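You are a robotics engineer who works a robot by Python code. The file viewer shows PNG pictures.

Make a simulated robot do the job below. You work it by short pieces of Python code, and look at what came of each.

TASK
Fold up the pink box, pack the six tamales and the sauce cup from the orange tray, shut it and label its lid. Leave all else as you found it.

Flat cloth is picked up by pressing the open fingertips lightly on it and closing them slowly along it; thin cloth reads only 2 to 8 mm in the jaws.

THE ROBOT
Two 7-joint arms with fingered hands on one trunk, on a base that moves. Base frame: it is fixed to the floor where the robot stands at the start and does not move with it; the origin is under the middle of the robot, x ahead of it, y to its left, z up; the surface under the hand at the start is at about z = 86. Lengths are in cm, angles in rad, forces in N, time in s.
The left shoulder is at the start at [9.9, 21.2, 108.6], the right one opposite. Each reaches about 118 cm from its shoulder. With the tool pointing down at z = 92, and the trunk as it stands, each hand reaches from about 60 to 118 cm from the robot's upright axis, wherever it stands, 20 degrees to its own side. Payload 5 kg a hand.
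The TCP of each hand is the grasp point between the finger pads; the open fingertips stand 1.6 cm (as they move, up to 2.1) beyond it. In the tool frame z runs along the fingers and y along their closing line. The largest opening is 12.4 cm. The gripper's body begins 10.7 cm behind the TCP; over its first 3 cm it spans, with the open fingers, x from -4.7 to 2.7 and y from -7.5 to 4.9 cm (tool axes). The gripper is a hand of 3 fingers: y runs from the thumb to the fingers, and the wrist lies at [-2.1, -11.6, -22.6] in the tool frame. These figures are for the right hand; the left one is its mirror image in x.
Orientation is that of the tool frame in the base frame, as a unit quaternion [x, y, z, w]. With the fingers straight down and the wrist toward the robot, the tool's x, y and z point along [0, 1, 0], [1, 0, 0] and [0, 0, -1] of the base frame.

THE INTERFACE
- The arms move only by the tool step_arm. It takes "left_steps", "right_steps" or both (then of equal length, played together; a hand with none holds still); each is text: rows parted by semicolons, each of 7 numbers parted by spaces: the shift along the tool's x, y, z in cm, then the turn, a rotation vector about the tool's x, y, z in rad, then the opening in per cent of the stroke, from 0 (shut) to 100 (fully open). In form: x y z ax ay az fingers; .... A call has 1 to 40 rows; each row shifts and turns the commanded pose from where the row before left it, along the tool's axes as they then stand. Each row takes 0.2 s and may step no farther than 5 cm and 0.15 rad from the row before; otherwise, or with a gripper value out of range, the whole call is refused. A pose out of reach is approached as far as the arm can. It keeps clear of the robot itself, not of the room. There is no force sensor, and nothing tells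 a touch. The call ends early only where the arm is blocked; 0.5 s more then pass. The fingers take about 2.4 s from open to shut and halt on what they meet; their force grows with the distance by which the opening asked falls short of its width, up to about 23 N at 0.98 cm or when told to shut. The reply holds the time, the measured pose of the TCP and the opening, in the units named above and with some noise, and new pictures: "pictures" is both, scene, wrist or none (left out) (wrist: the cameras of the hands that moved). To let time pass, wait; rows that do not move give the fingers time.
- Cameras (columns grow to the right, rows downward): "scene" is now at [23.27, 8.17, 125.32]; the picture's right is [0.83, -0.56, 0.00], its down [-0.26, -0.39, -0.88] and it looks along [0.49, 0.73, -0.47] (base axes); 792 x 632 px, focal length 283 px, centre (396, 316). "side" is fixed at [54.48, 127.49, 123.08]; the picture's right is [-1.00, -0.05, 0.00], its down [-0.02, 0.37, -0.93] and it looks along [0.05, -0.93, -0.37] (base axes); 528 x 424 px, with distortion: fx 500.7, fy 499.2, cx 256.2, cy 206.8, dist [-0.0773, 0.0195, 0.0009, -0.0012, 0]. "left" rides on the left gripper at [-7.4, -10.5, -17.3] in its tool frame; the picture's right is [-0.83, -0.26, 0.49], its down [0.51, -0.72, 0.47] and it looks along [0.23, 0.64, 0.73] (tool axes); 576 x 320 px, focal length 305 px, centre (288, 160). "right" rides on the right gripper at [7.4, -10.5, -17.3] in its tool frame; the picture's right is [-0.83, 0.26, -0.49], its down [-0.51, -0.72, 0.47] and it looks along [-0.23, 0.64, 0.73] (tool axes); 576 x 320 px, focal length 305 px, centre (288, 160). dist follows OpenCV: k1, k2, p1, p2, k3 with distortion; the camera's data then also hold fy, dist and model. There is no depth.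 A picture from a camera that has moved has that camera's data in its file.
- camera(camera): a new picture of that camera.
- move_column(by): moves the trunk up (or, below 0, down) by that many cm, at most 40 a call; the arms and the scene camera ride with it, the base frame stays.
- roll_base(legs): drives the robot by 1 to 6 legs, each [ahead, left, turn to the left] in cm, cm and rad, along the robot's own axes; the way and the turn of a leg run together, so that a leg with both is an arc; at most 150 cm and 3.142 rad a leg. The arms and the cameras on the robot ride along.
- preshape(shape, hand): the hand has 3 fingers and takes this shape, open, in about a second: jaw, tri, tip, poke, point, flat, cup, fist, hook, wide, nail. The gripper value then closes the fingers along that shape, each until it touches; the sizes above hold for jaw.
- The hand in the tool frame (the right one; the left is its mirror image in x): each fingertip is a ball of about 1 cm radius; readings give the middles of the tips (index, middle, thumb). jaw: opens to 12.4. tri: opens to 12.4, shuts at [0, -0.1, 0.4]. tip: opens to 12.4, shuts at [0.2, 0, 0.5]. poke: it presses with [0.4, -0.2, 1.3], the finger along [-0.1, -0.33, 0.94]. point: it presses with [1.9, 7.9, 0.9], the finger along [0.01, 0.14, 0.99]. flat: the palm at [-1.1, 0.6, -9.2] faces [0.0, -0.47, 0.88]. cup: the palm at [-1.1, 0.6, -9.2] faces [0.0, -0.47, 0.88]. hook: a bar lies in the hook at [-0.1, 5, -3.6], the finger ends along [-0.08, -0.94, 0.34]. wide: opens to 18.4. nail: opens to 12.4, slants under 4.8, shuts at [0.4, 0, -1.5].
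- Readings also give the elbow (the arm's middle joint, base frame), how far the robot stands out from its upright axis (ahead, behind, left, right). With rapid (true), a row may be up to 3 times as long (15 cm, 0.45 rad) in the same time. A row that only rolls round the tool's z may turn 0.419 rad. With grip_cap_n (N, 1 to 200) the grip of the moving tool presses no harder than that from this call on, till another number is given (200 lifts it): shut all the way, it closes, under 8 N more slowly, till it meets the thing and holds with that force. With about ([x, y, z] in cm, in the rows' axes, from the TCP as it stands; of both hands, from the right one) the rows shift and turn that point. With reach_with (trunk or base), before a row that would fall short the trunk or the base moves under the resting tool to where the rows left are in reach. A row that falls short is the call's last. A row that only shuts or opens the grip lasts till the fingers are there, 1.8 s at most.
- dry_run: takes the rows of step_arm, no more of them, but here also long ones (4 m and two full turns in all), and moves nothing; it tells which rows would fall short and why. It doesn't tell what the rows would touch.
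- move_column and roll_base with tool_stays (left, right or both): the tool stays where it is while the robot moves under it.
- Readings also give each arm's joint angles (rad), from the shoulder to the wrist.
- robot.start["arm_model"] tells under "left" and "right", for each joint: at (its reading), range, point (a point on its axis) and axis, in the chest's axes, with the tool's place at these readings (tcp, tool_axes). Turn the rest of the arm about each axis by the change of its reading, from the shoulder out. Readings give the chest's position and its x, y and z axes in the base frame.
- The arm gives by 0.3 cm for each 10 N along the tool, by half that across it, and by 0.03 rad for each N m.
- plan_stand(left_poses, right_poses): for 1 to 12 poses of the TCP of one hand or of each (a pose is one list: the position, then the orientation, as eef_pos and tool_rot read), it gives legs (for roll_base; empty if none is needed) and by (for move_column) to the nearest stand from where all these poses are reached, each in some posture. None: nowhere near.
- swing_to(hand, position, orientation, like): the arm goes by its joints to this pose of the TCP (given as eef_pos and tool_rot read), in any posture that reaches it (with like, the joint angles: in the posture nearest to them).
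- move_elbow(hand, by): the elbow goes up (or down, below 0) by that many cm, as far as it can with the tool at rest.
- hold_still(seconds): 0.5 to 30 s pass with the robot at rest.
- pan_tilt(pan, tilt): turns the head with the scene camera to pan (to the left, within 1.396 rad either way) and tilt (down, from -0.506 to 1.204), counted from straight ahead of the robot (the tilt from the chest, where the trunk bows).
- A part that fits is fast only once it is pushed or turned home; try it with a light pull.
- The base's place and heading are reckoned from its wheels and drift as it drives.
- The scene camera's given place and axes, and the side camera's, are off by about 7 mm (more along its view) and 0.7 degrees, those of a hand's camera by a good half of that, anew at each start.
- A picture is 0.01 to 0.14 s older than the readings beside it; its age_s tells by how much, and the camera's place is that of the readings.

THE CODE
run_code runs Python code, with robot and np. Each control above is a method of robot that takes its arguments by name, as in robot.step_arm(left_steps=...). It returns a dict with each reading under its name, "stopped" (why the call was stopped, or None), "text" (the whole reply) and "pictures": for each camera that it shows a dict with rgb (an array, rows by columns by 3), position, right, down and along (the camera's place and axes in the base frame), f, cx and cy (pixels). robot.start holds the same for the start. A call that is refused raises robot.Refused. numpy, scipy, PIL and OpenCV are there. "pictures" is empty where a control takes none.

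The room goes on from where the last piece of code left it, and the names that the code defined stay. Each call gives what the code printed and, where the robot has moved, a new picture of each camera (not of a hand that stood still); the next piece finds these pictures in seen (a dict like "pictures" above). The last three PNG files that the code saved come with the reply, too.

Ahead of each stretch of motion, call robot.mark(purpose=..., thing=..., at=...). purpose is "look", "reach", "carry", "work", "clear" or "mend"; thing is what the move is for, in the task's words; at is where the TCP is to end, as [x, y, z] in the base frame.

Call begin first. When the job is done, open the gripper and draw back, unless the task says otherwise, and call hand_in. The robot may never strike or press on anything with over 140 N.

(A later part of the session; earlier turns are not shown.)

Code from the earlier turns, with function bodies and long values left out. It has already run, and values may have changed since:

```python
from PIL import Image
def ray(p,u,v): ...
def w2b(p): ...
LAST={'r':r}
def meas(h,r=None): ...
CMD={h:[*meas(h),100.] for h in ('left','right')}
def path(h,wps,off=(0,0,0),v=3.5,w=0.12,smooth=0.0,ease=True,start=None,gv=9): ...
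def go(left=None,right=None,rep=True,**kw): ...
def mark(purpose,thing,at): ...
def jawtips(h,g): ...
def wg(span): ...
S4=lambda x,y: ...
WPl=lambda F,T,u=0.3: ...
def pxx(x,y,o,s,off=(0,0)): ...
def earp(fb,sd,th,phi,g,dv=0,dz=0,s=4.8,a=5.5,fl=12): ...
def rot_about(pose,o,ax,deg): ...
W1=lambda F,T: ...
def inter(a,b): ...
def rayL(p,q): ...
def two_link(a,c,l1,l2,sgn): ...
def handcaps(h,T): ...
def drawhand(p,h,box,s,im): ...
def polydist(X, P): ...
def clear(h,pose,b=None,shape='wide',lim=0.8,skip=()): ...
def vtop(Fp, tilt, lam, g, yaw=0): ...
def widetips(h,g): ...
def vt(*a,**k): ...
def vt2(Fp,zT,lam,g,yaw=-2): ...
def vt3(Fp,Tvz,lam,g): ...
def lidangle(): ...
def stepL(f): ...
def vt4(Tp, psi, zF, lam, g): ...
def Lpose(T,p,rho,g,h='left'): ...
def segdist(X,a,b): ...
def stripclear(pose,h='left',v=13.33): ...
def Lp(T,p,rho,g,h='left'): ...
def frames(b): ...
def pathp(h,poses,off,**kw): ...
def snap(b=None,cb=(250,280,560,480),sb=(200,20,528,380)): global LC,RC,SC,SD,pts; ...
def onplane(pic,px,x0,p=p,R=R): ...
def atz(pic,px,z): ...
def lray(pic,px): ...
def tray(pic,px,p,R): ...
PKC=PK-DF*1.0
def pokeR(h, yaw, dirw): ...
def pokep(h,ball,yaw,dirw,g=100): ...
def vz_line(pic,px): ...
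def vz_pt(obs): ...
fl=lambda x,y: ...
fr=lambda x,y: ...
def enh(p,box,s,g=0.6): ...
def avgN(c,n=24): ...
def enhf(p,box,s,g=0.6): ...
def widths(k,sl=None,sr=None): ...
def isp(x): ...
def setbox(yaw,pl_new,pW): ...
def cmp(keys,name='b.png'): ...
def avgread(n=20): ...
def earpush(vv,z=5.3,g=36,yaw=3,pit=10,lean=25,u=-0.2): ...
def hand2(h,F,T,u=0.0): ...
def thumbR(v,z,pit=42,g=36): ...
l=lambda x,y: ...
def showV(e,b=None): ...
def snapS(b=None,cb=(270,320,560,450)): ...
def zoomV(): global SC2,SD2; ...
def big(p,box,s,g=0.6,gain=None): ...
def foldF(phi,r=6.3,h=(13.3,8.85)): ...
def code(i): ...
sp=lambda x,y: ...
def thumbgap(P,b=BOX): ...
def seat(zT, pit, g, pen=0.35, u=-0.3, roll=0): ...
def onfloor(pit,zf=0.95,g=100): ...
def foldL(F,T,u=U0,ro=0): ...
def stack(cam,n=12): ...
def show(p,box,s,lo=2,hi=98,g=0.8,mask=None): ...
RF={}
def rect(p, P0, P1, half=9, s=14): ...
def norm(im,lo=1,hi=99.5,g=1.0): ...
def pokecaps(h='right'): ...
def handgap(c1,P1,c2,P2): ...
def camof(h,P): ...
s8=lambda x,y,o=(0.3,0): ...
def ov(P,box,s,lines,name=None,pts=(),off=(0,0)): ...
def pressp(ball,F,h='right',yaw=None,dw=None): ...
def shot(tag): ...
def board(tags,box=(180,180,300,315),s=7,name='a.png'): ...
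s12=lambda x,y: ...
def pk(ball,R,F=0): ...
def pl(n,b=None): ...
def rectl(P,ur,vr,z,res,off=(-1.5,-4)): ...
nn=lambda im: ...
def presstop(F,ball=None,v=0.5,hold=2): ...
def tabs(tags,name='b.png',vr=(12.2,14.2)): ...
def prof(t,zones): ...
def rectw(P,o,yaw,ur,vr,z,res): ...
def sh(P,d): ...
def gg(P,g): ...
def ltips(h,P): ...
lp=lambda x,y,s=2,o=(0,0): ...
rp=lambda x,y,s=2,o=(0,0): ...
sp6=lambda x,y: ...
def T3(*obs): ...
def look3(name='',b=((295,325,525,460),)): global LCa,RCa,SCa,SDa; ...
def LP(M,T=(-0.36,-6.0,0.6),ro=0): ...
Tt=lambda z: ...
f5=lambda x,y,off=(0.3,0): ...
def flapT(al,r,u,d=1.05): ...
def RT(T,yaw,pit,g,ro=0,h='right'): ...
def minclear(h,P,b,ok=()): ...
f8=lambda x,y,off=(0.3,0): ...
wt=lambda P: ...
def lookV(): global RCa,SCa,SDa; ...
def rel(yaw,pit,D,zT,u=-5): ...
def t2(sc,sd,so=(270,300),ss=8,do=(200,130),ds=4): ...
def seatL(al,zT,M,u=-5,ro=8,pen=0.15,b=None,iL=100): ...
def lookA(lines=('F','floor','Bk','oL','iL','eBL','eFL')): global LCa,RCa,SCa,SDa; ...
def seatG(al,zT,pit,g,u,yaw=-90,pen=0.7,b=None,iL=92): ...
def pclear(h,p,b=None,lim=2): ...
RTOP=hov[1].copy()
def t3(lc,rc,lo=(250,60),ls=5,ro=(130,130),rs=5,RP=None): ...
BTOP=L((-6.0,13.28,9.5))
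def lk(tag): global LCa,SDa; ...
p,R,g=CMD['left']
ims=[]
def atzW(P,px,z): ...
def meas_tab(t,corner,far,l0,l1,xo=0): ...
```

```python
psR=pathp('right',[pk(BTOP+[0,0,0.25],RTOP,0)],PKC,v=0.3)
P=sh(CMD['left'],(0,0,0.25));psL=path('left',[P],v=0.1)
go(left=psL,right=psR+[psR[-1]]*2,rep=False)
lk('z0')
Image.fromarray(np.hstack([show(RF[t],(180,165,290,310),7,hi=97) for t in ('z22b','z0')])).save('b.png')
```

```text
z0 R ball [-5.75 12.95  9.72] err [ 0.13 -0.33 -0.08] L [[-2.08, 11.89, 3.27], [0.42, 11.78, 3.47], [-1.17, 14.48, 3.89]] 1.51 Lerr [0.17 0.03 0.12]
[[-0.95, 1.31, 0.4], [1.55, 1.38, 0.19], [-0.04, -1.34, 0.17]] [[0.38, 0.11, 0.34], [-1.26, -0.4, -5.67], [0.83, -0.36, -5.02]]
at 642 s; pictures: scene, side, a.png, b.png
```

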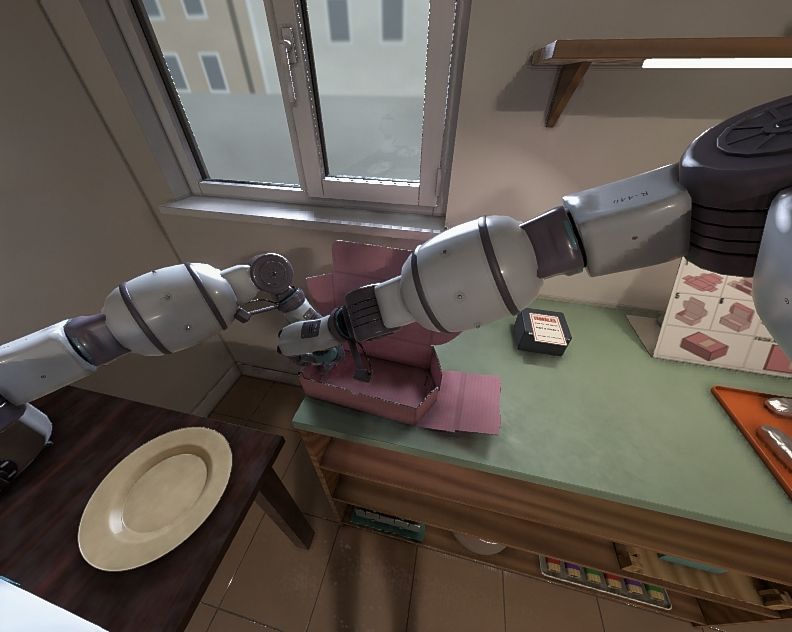

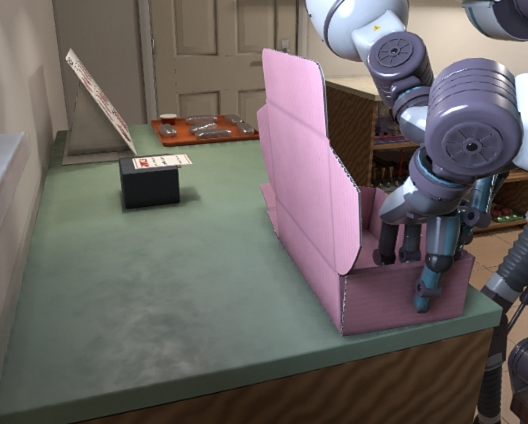

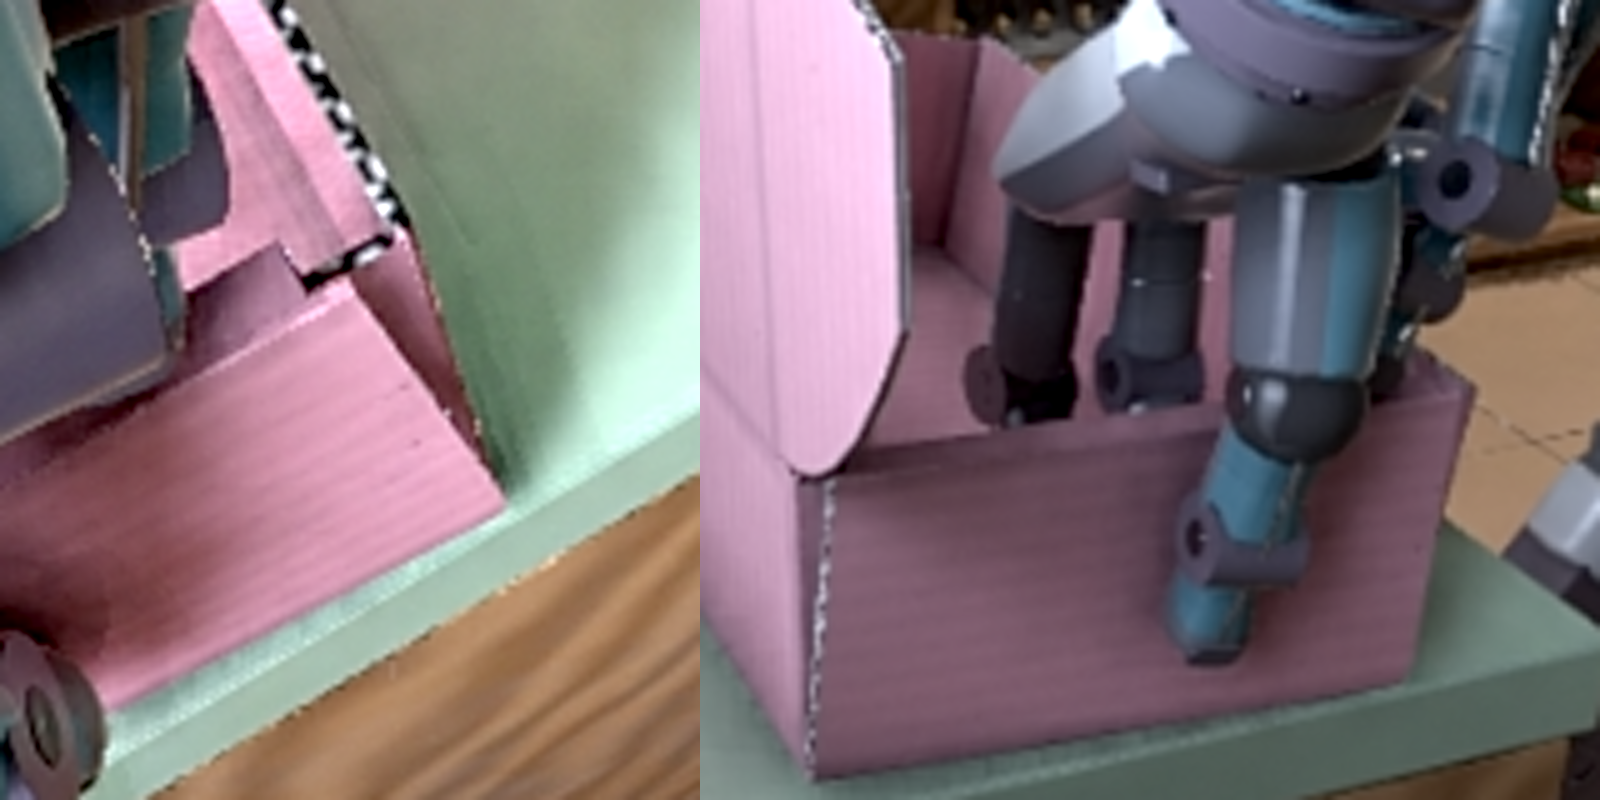

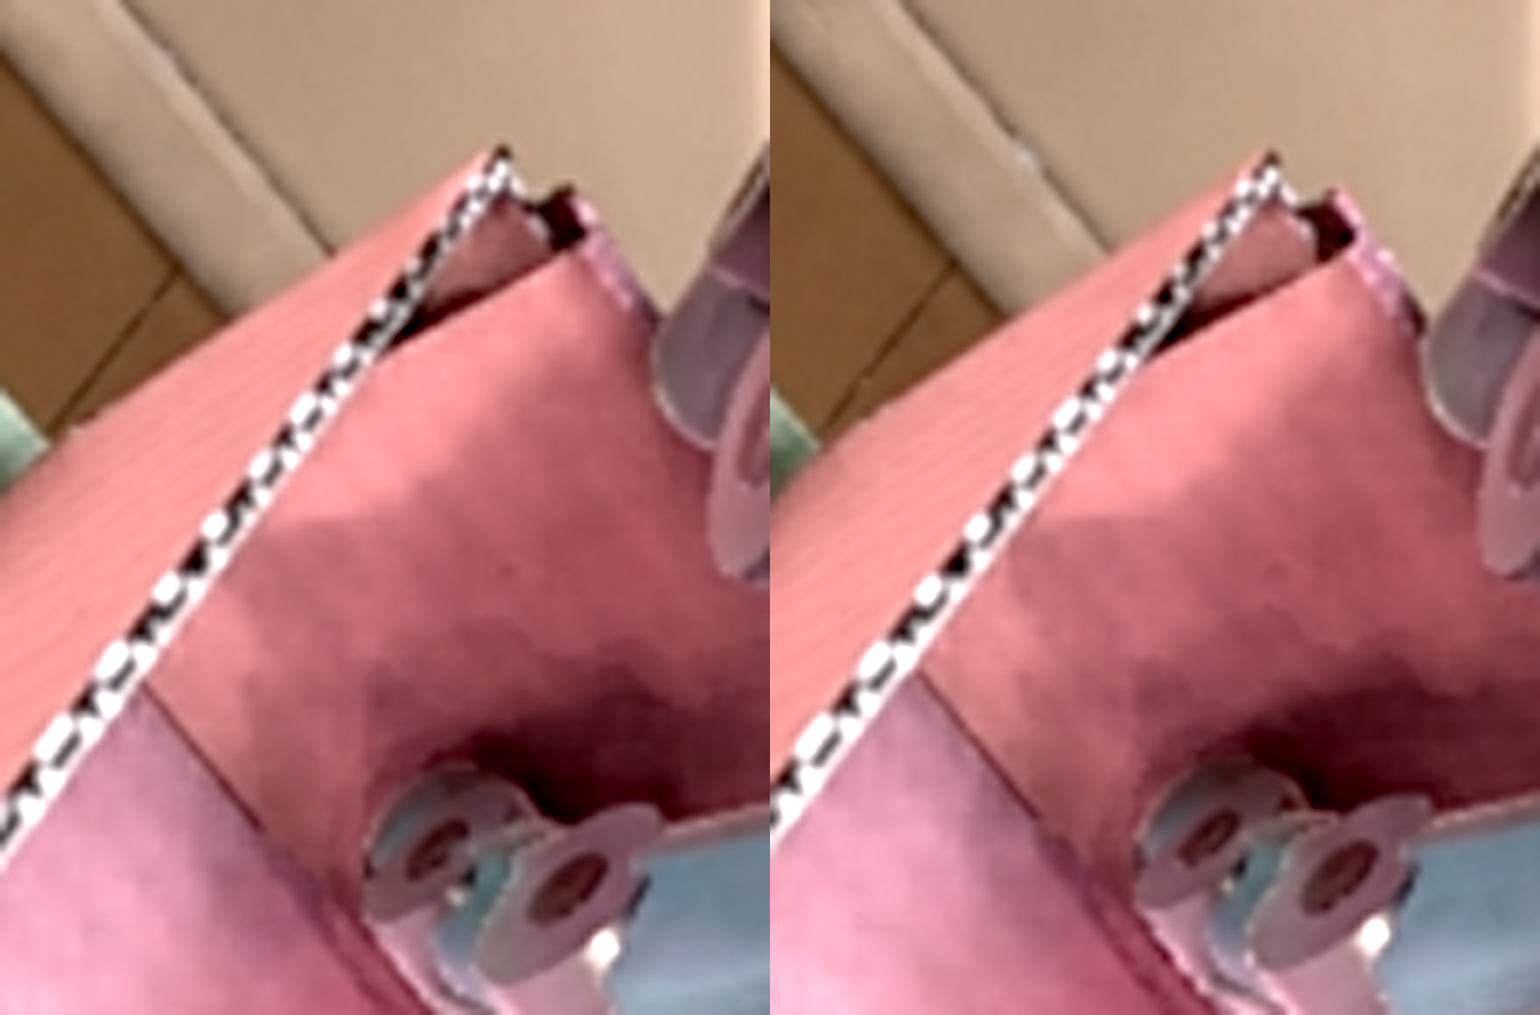

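```python
p,R,g=CMD['left']
presstop(45,hold=1)
go(left=[[p,R,16],[p,R,16]],rep=False);print('open',LAST['r']['left_fingertips'],LAST['r']['left_gripper_width']);shot('zo')
go(left=[[p,R,0],[p,R,0]],rep=False);print('shut',LAST['r']['left_fingertips'],LAST['r']['left_gripper_width'])
psR=pathp('right',[pk(BTOP+[0,0,0.05],RTOP,12)],PKC,v=0.25)
go(right=psR+[psR[-1]]*2,rep=False)
lk('z12')
Image.fromarray(np.hstack([show(RF[t],(180,165,290,310),7,hi=97) for t in ('zo','z12')])).save('b.png')
```

```text
open [[-0.91, 1.58, 0.43], [1.56, 1.71, 0.19], [0.03, -1.78, 0.2]] 2.11
zo R ball [-5.77 13.05  9.42] err [-0.08 -0.36  1.13] L [[-2.18, 11.48, 3.19], [0.29, 11.31, 3.41], [-1.24, 14.77, 3.92]] 2.11 Lerr [ 0.02 -0.11  0.11]
shut [[-0.74, 1.39, 0.32], [1.56, 1.47, 0.31], [-0.01, -1.42, 0.12]] 1.61
z12 R ball [-5.78 13.22  9.54] err [ 0.09 -0.25  0.26] L [[-2.11, 12.03, 3.39], [0.22, 11.88, 3.44], [-1.4, 14.42, 3.87]] 1.27 Lerr [0.01 0.04 0.19]
[[-0.82, 1.17, 0.37], [1.51, 1.31, 0.3], [-0.11, -1.27, 0.25]] [[0.38, 0.25, 0.37], [-1.26, -0.4, -5.67], [0.76, -0.49, -4.98]]
at 648 s; pictures: scene, side, a.png, b.png
```

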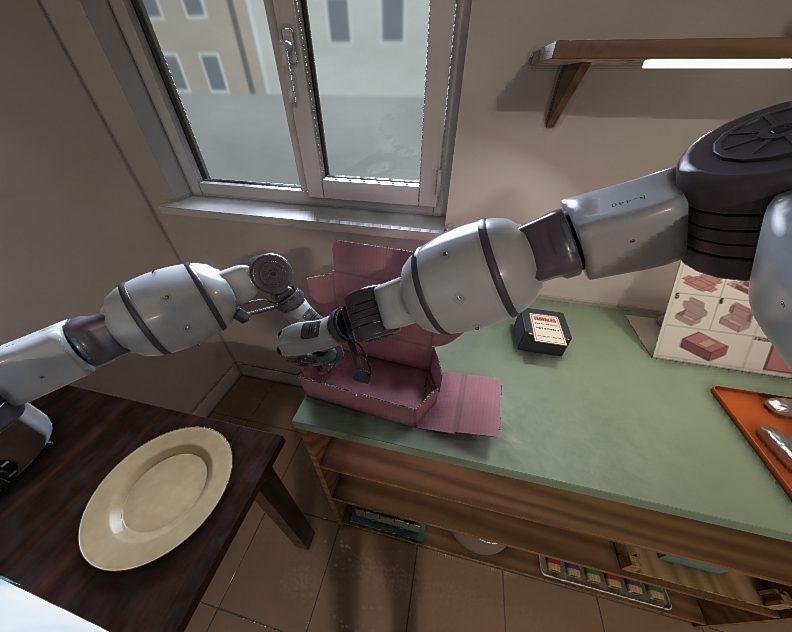

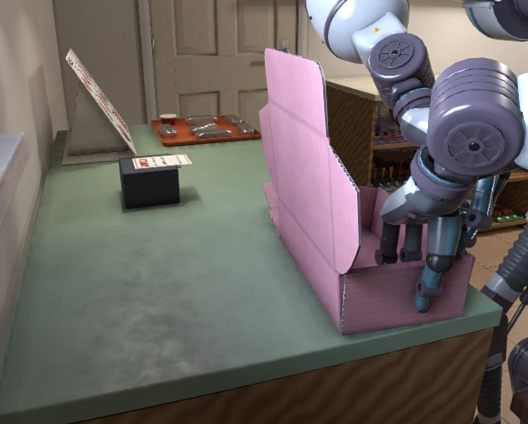

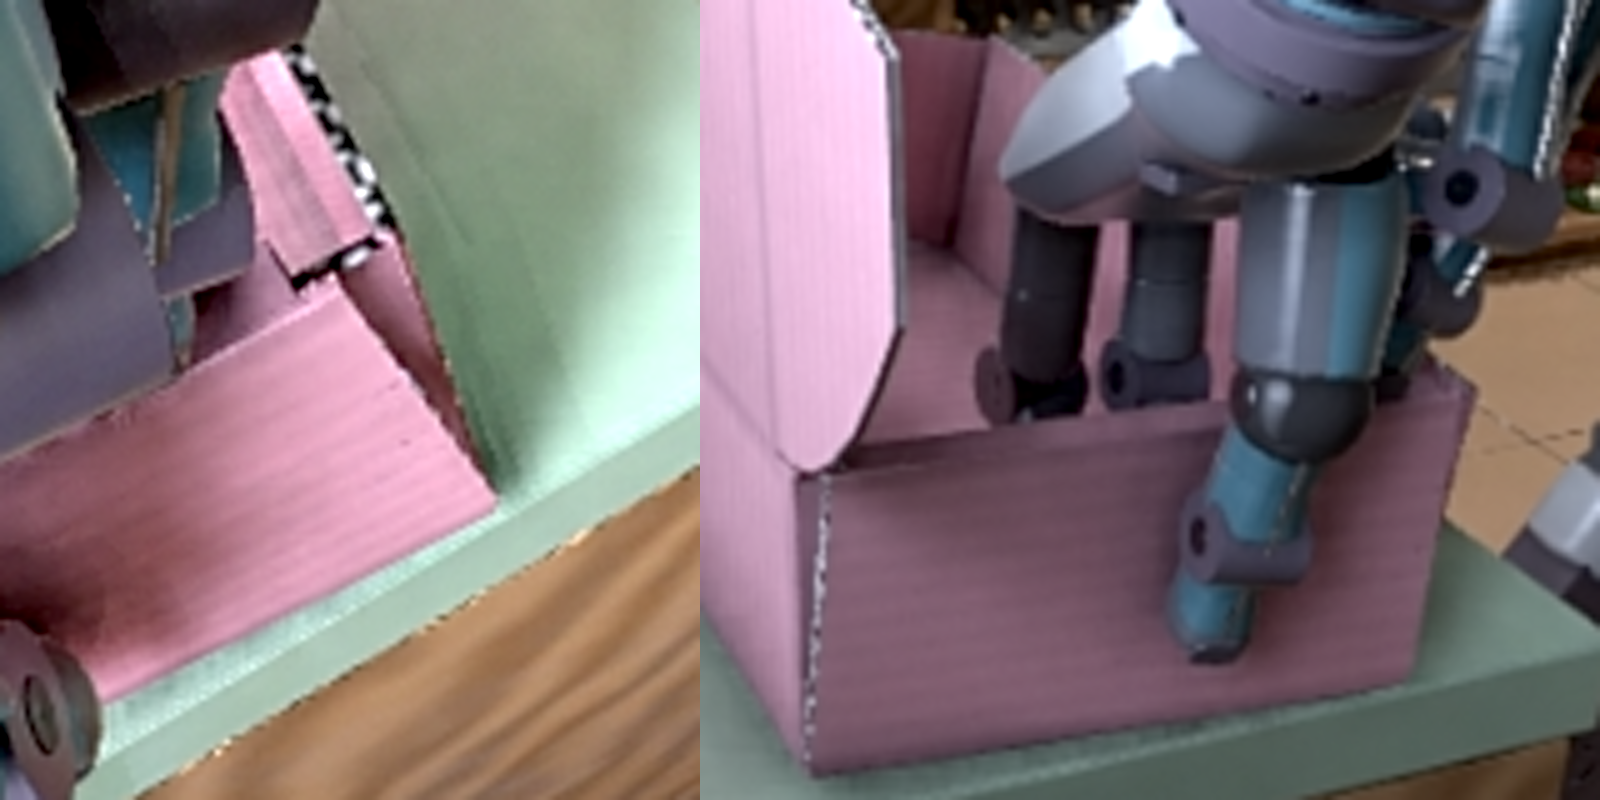

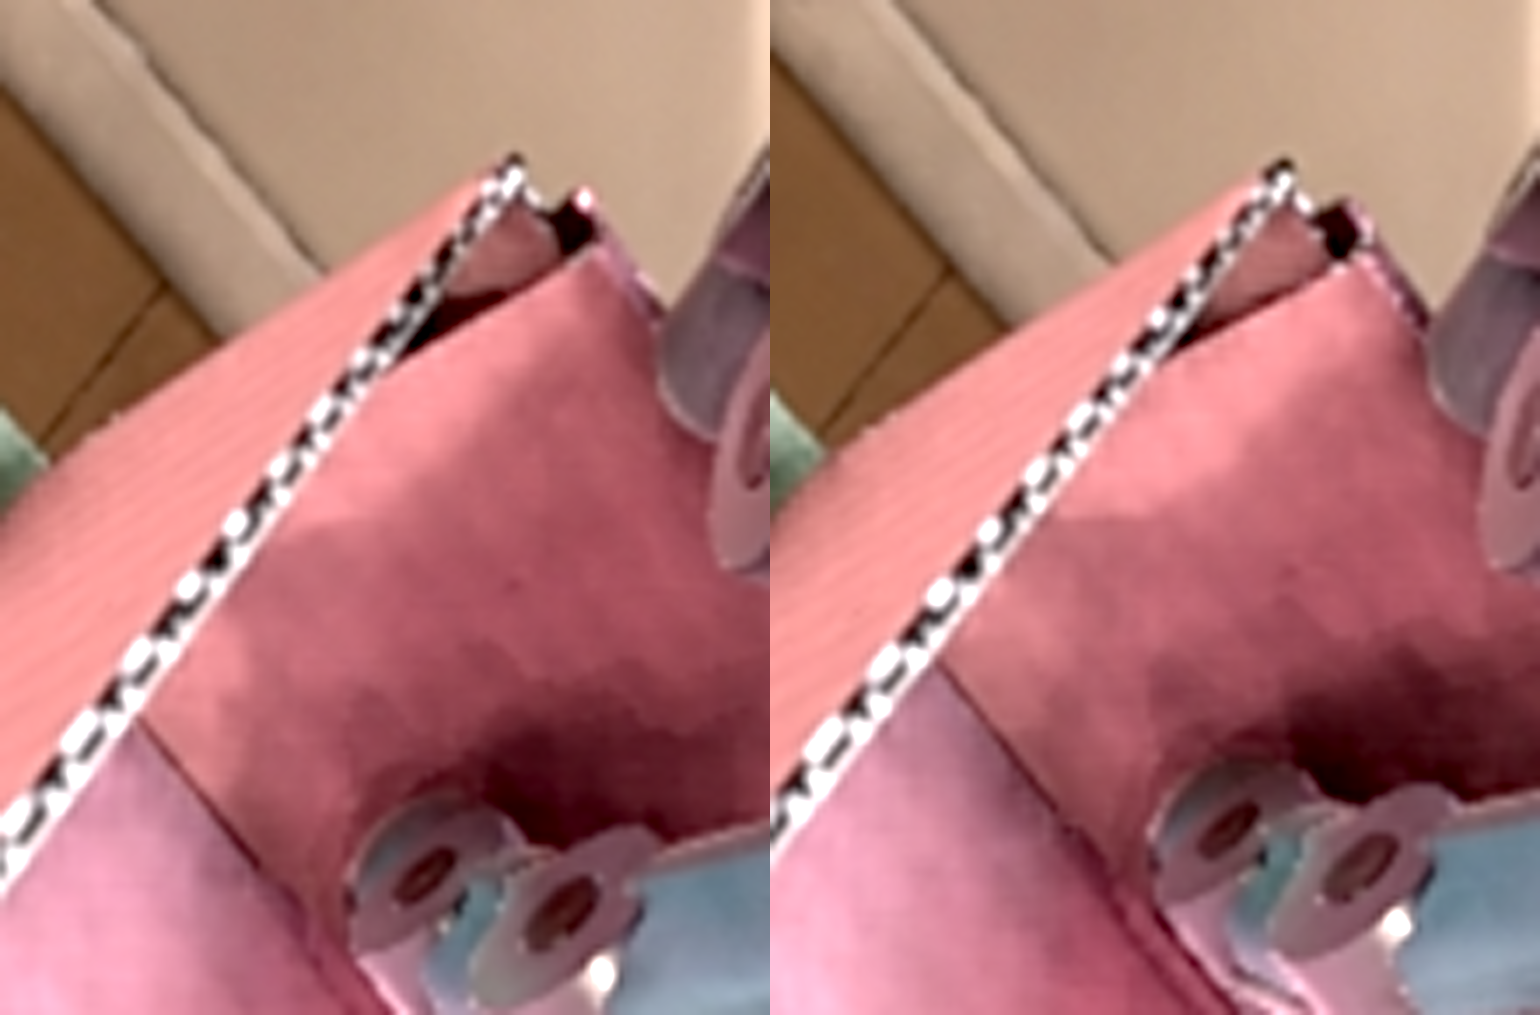

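```python
meas_tab('zo',(517,165),(0,862),(140,722),(260,868))
meas_tab('z12',(1285,168),(775,830),(940,668),(1058,812),770)
Image.fromarray(np.hstack([show(RF[t],(195,250,245,305),14,hi=90) for t in ('z0','z12')])).save('a.png')
```

```text
zo yaw -3.0 line (u,v) rel corner [(np.float64(3.69), np.float64(-1.06)), (np.float64(6.06), np.float64(-1.04))]
z12 yaw -3.7 line (u,v) rel corner [(np.float64(3.63), np.float64(-0.28)), (np.float64(6.03), np.float64(-0.22))]
at 648 s; pictures: a.png
```

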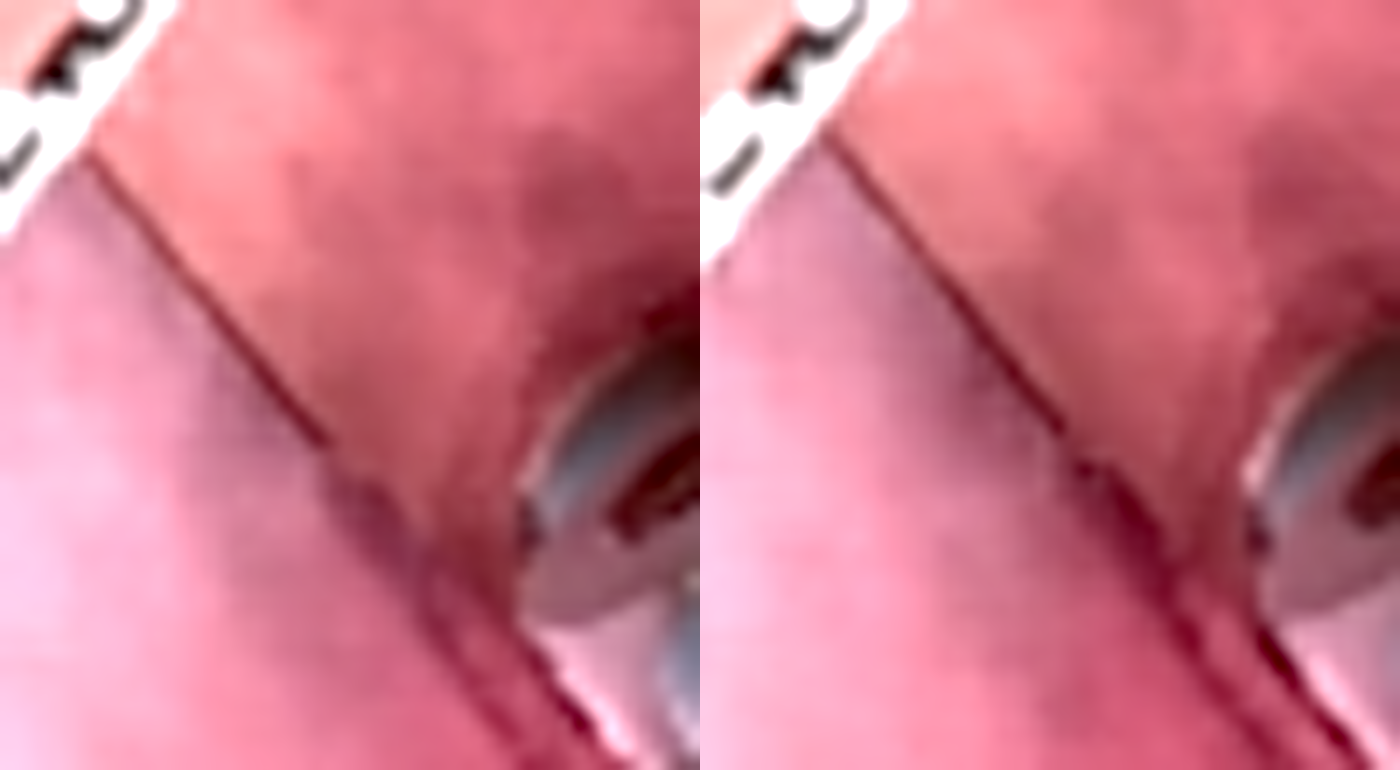

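```python
presstop(45,hold=1);shot('z45');print(LAST['r']['left_fingertips'])
presstop(75,hold=2)
lk('z75')
Image.fromarray(np.hstack([show(RF[t],(195,245,250,305),10,hi=90) for t in ('z12','z45','z75')])).save('b.png')
```

```text
z45 R ball [-5.78 13.07  9.43] err [-0.05 -0.35  1.16] L [[-2.13, 12.01, 3.38], [0.2, 11.86, 3.44], [-1.43, 14.4, 3.87]] 1.26 Lerr [-0.02  0.02  0.19]
[[-0.82, 1.17, 0.37], [1.51, 1.31, 0.3], [-0.11, -1.27, 0.25]]
z75 R ball [-5.89 12.96  9.39] err [-0.22 -0.44  2.03] L [[-2.17, 11.99, 3.38], [0.16, 11.84, 3.44], [-1.3, 14.4, 3.91]] 1.24 Lerr [-0.05 -0.    0.19]
[[-0.82, 1.17, 0.37], [1.51, 1.31, 0.3], [0.06, -1.29, 0.22]] [[0.54, -0.08, 0.38], [-1.26, -0.4, -5.67], [0.83, -0.48, -5.01]]
at 651 s; pictures: scene, side, a.png, b.png
```

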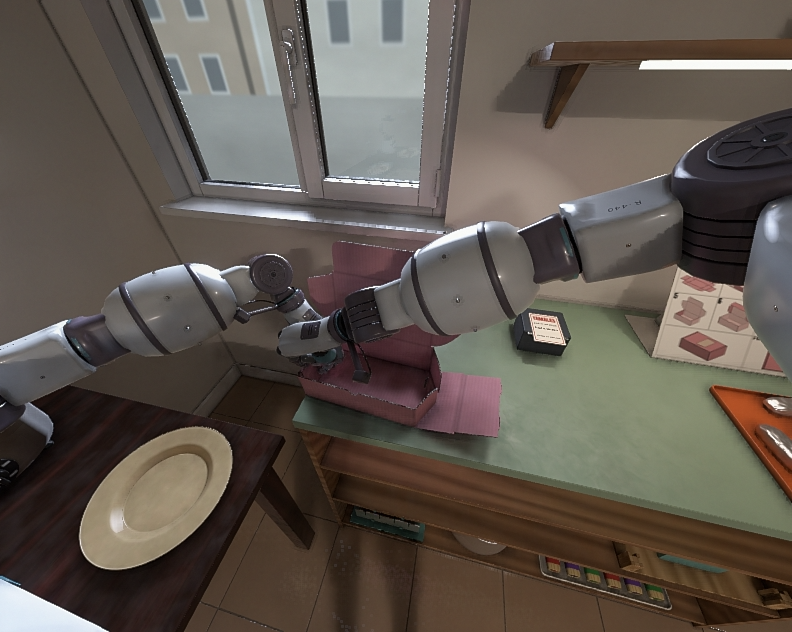

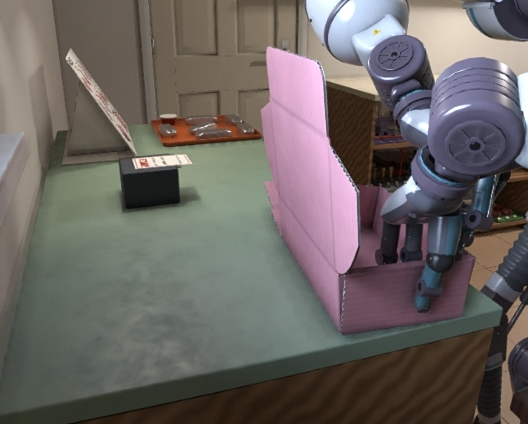

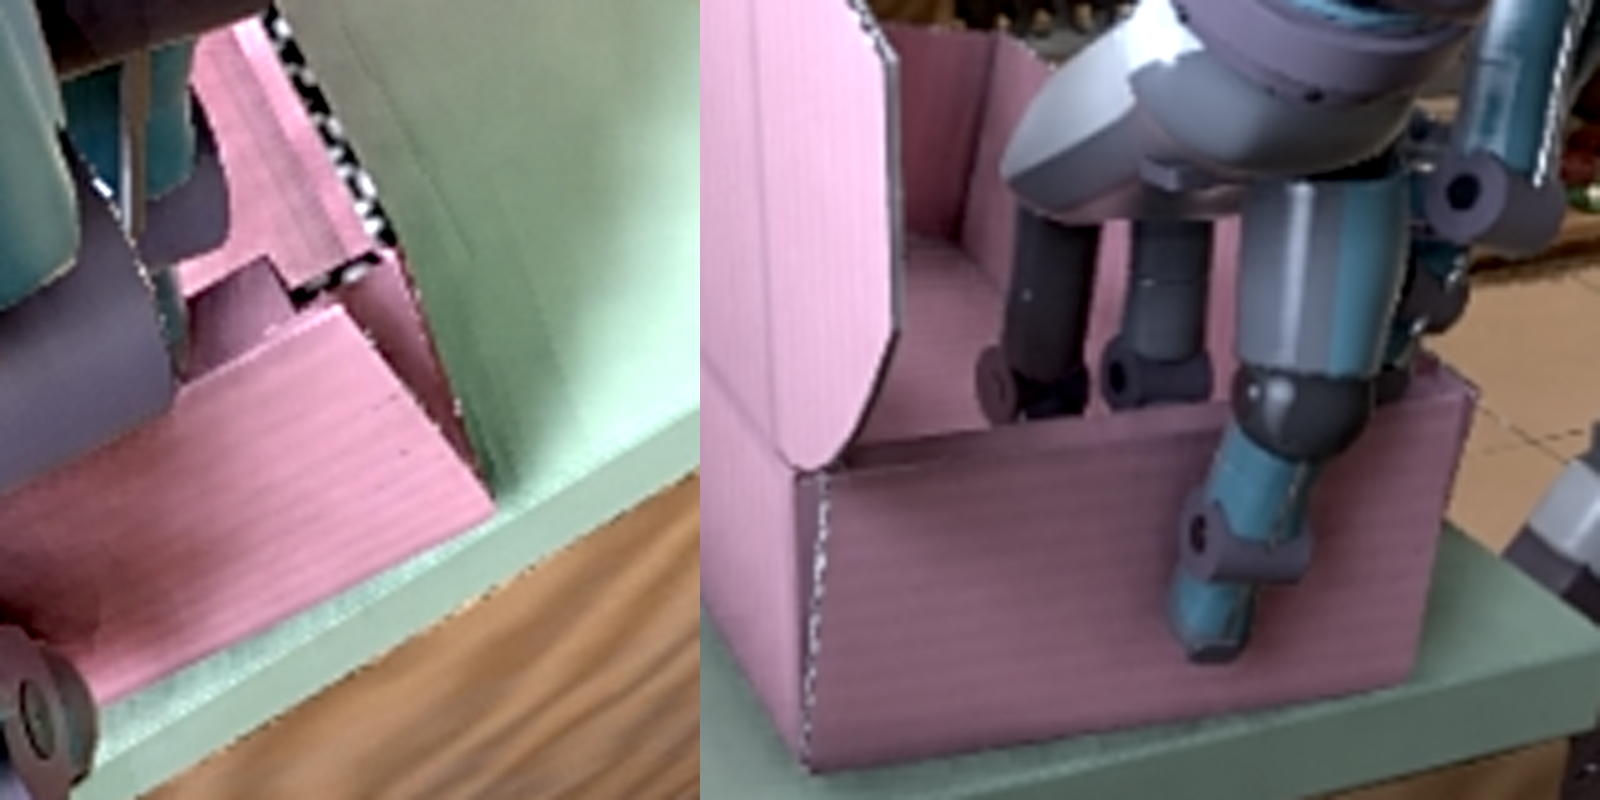

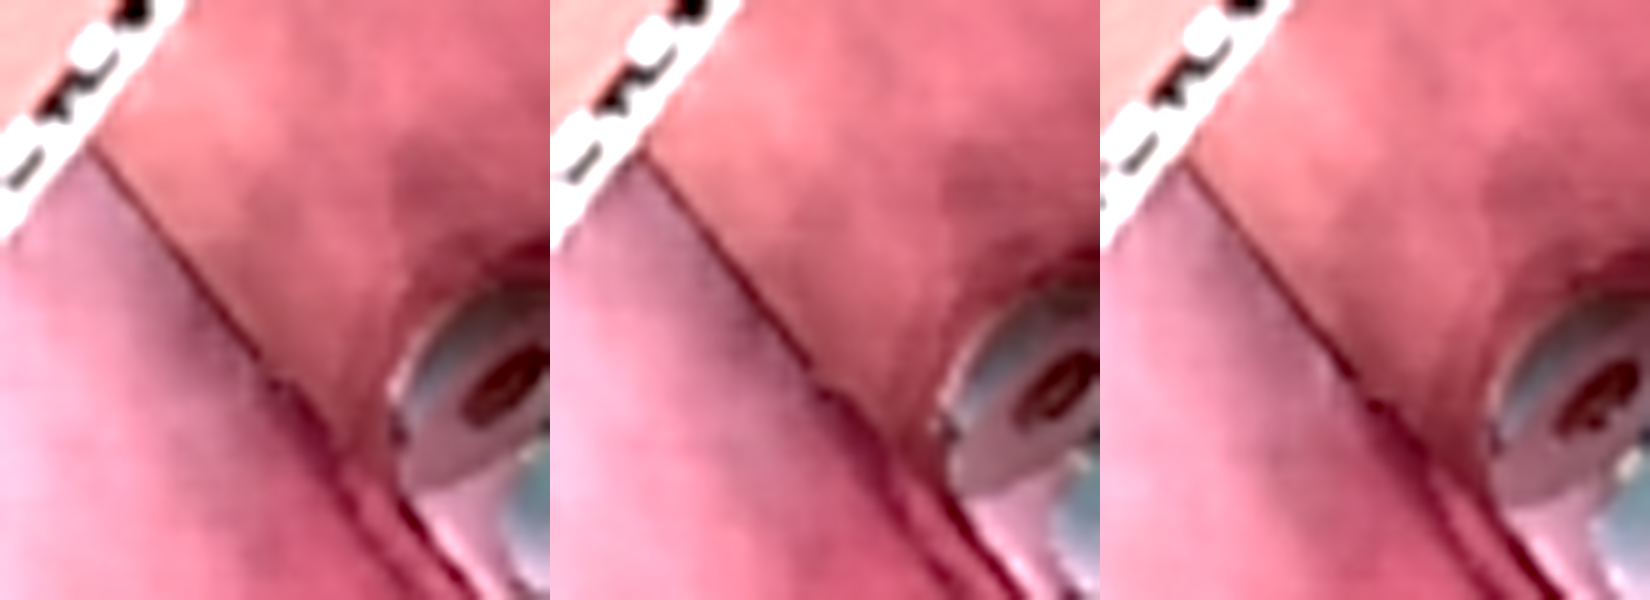

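```python
p,R,g=CMD['left'];Pd=sh([p,R,14],(0,0,-1.1))
print(handgap(pokecaps(),list(meas('right'))+[0],handcaps('left',jawtips('left',14)),Pd),ltips('left',Pd))
psR=pathp('right',[pk(BTOP,RTOP,40)],PKC,v=0.5)
psL=[[p,R,14],[p,R,14]]+path('left',[Pd],v=0.5,start=[p,R,14])
go(left=psL,right=psR,rep=False);print('open',LAST['r']['left_fingertips'],LAST['r']['left_gripper_width'])
psR=pathp('right',[pk(BTOP+[0,0,0.05],RTOP,6)],PKC,v=0.5,ease=False)
go(left=[gg(Pd,0)]*4,right=psR,rep=False)
lk('za')
Image.fromarray(np.hstack([show(RF[t],(195,245,250,305),10,hi=90) for t in ('z12','za')])).save('b.png')
```

```text
(0.83, 'f1/palm') [[-2.1, 11.3, 1.9], [0.2, 11.3, 1.9], [-1.3, 15.1, 2.5]]
open [[-0.75, 1.38, 0.43], [1.5, 1.52, 0.28], [0.09, -1.66, 0.2]] 1.62
za R ball [-5.77 13.02  9.55] err [ 0.14 -0.23  0.21] L [[-2.06, 12.25, 2.07], [0.33, 12.07, 2.07], [-1.3, 14.64, 2.68]] 0.91 Lerr [0.02 0.06 0.03]
[[-0.78, 0.98, 0.46], [1.61, 1.16, 0.44], [-0.02, -1.47, 0.21]] [[0.47, 0.04, 0.4], [-1.26, -0.4, -5.67], [0.79, -0.44, -4.92]]
at 654 s; pictures: scene, left, side, a.png, b.png
```

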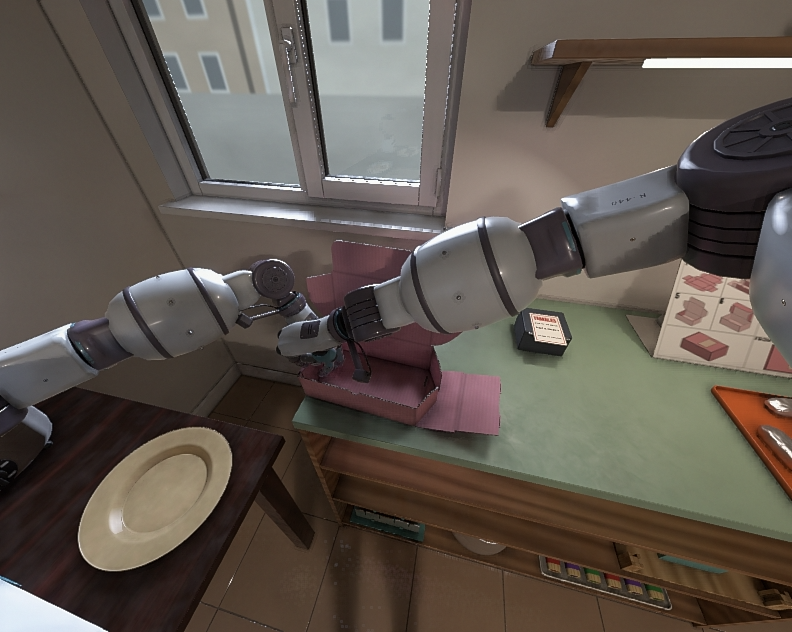

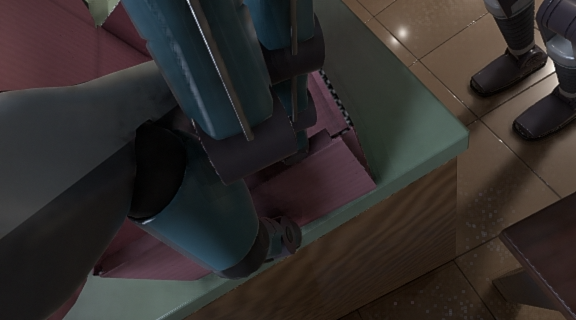

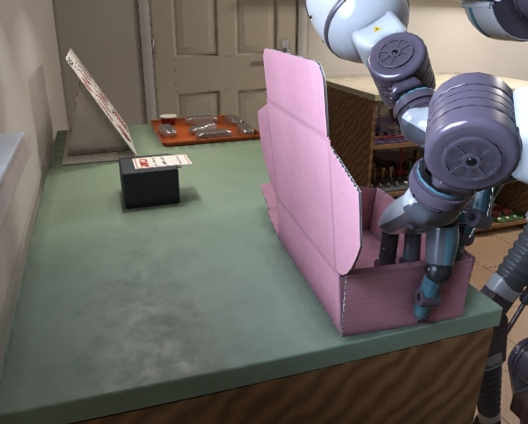

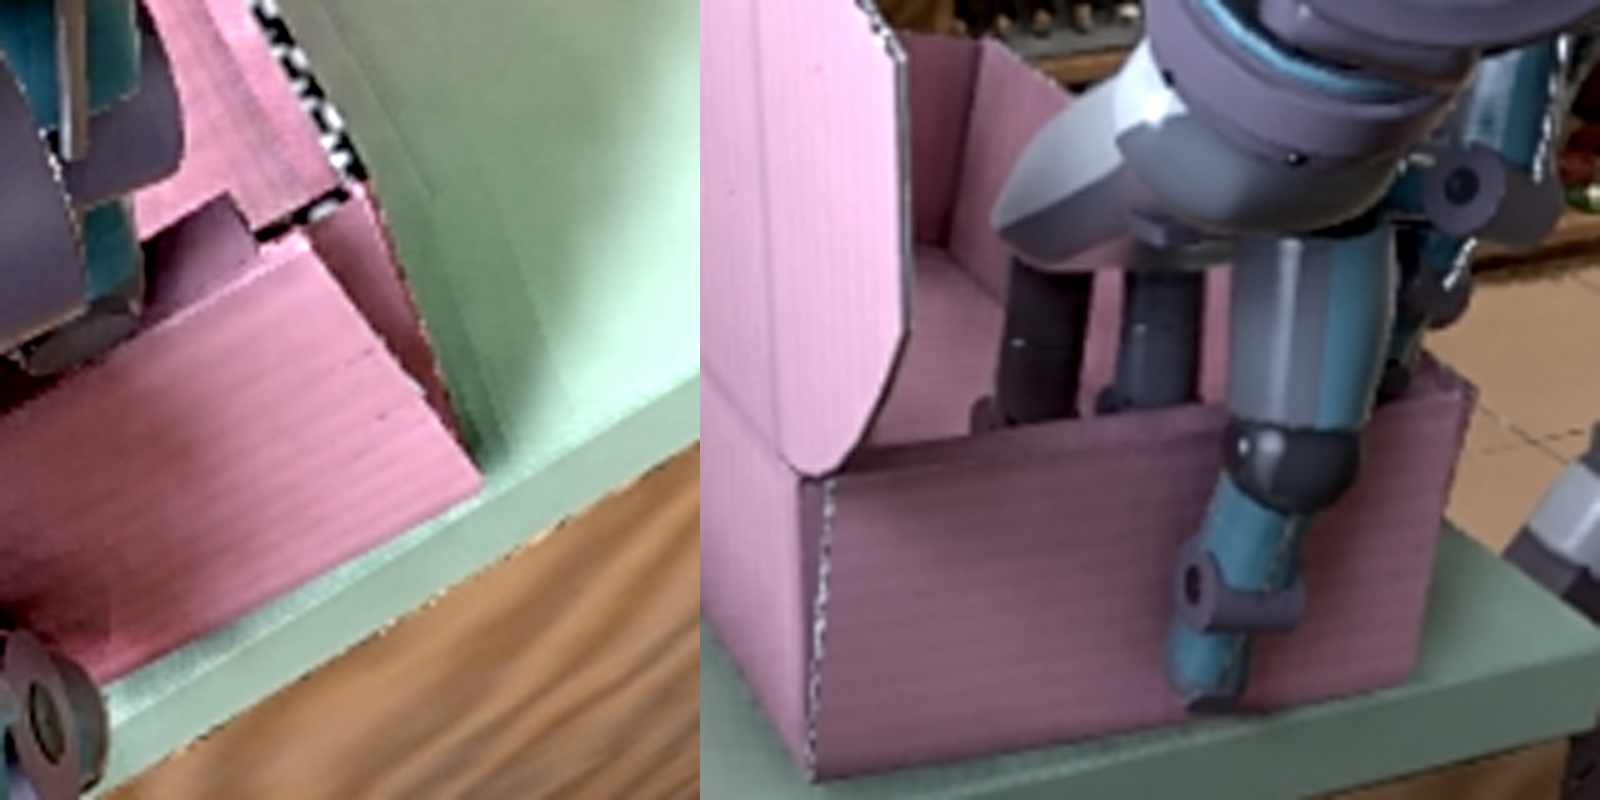

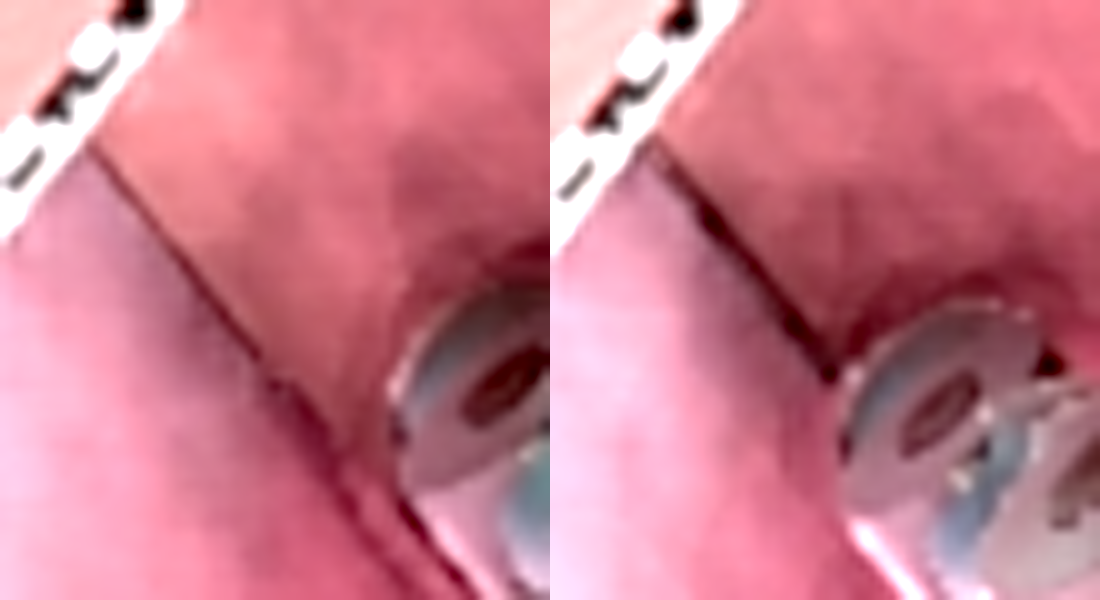

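```python
mark('work','pink box left tabs',BTOP)
presstop(75,hold=1);shot('zb75')
p,R,g=CMD['left']
psR=pathp('right',[pk(BTOP,RTOP,60)],PKC,v=0.15)
go(left=[[p,R,9],[p,R,12],[p,R,15],[p,R,18],[p,R,18]],right=psR,rep=False)
lk('zb60')
Image.fromarray(np.hstack([show(RF[t],(195,245,250,305),10,hi=90) for t in ('za','zb75','zb60')])).save('b.png')
```

```text
zb75 R ball [-5.79 13.53  9.45] err [-0.15 -0.14  2.03] L [[-2.24, 12.41, 2.13], [0.24, 12.23, 2.15], [-1.33, 14.71, 2.55]] 0.84 Lerr [-0.02  0.07  0.02]
zb60 R ball [-5.82 13.21  9.57] err [-0.08 -0.24  1.68] L [[-2.19, 11.16, 1.78], [0.36, 11.15, 1.81], [-1.29, 15.5, 2.56]] 2.35 Lerr [ 0.04  0.01 -0.07]
[[-0.94, 2.04, 0.48], [1.61, 2.04, 0.46], [-0.03, -2.37, 0.37]] [[0.48, 0.06, 0.31], [-1.26, -0.4, -5.67], [0.79, -0.44, -4.92]]
at 658 s; pictures: scene, left, side, a.png, b.png
```

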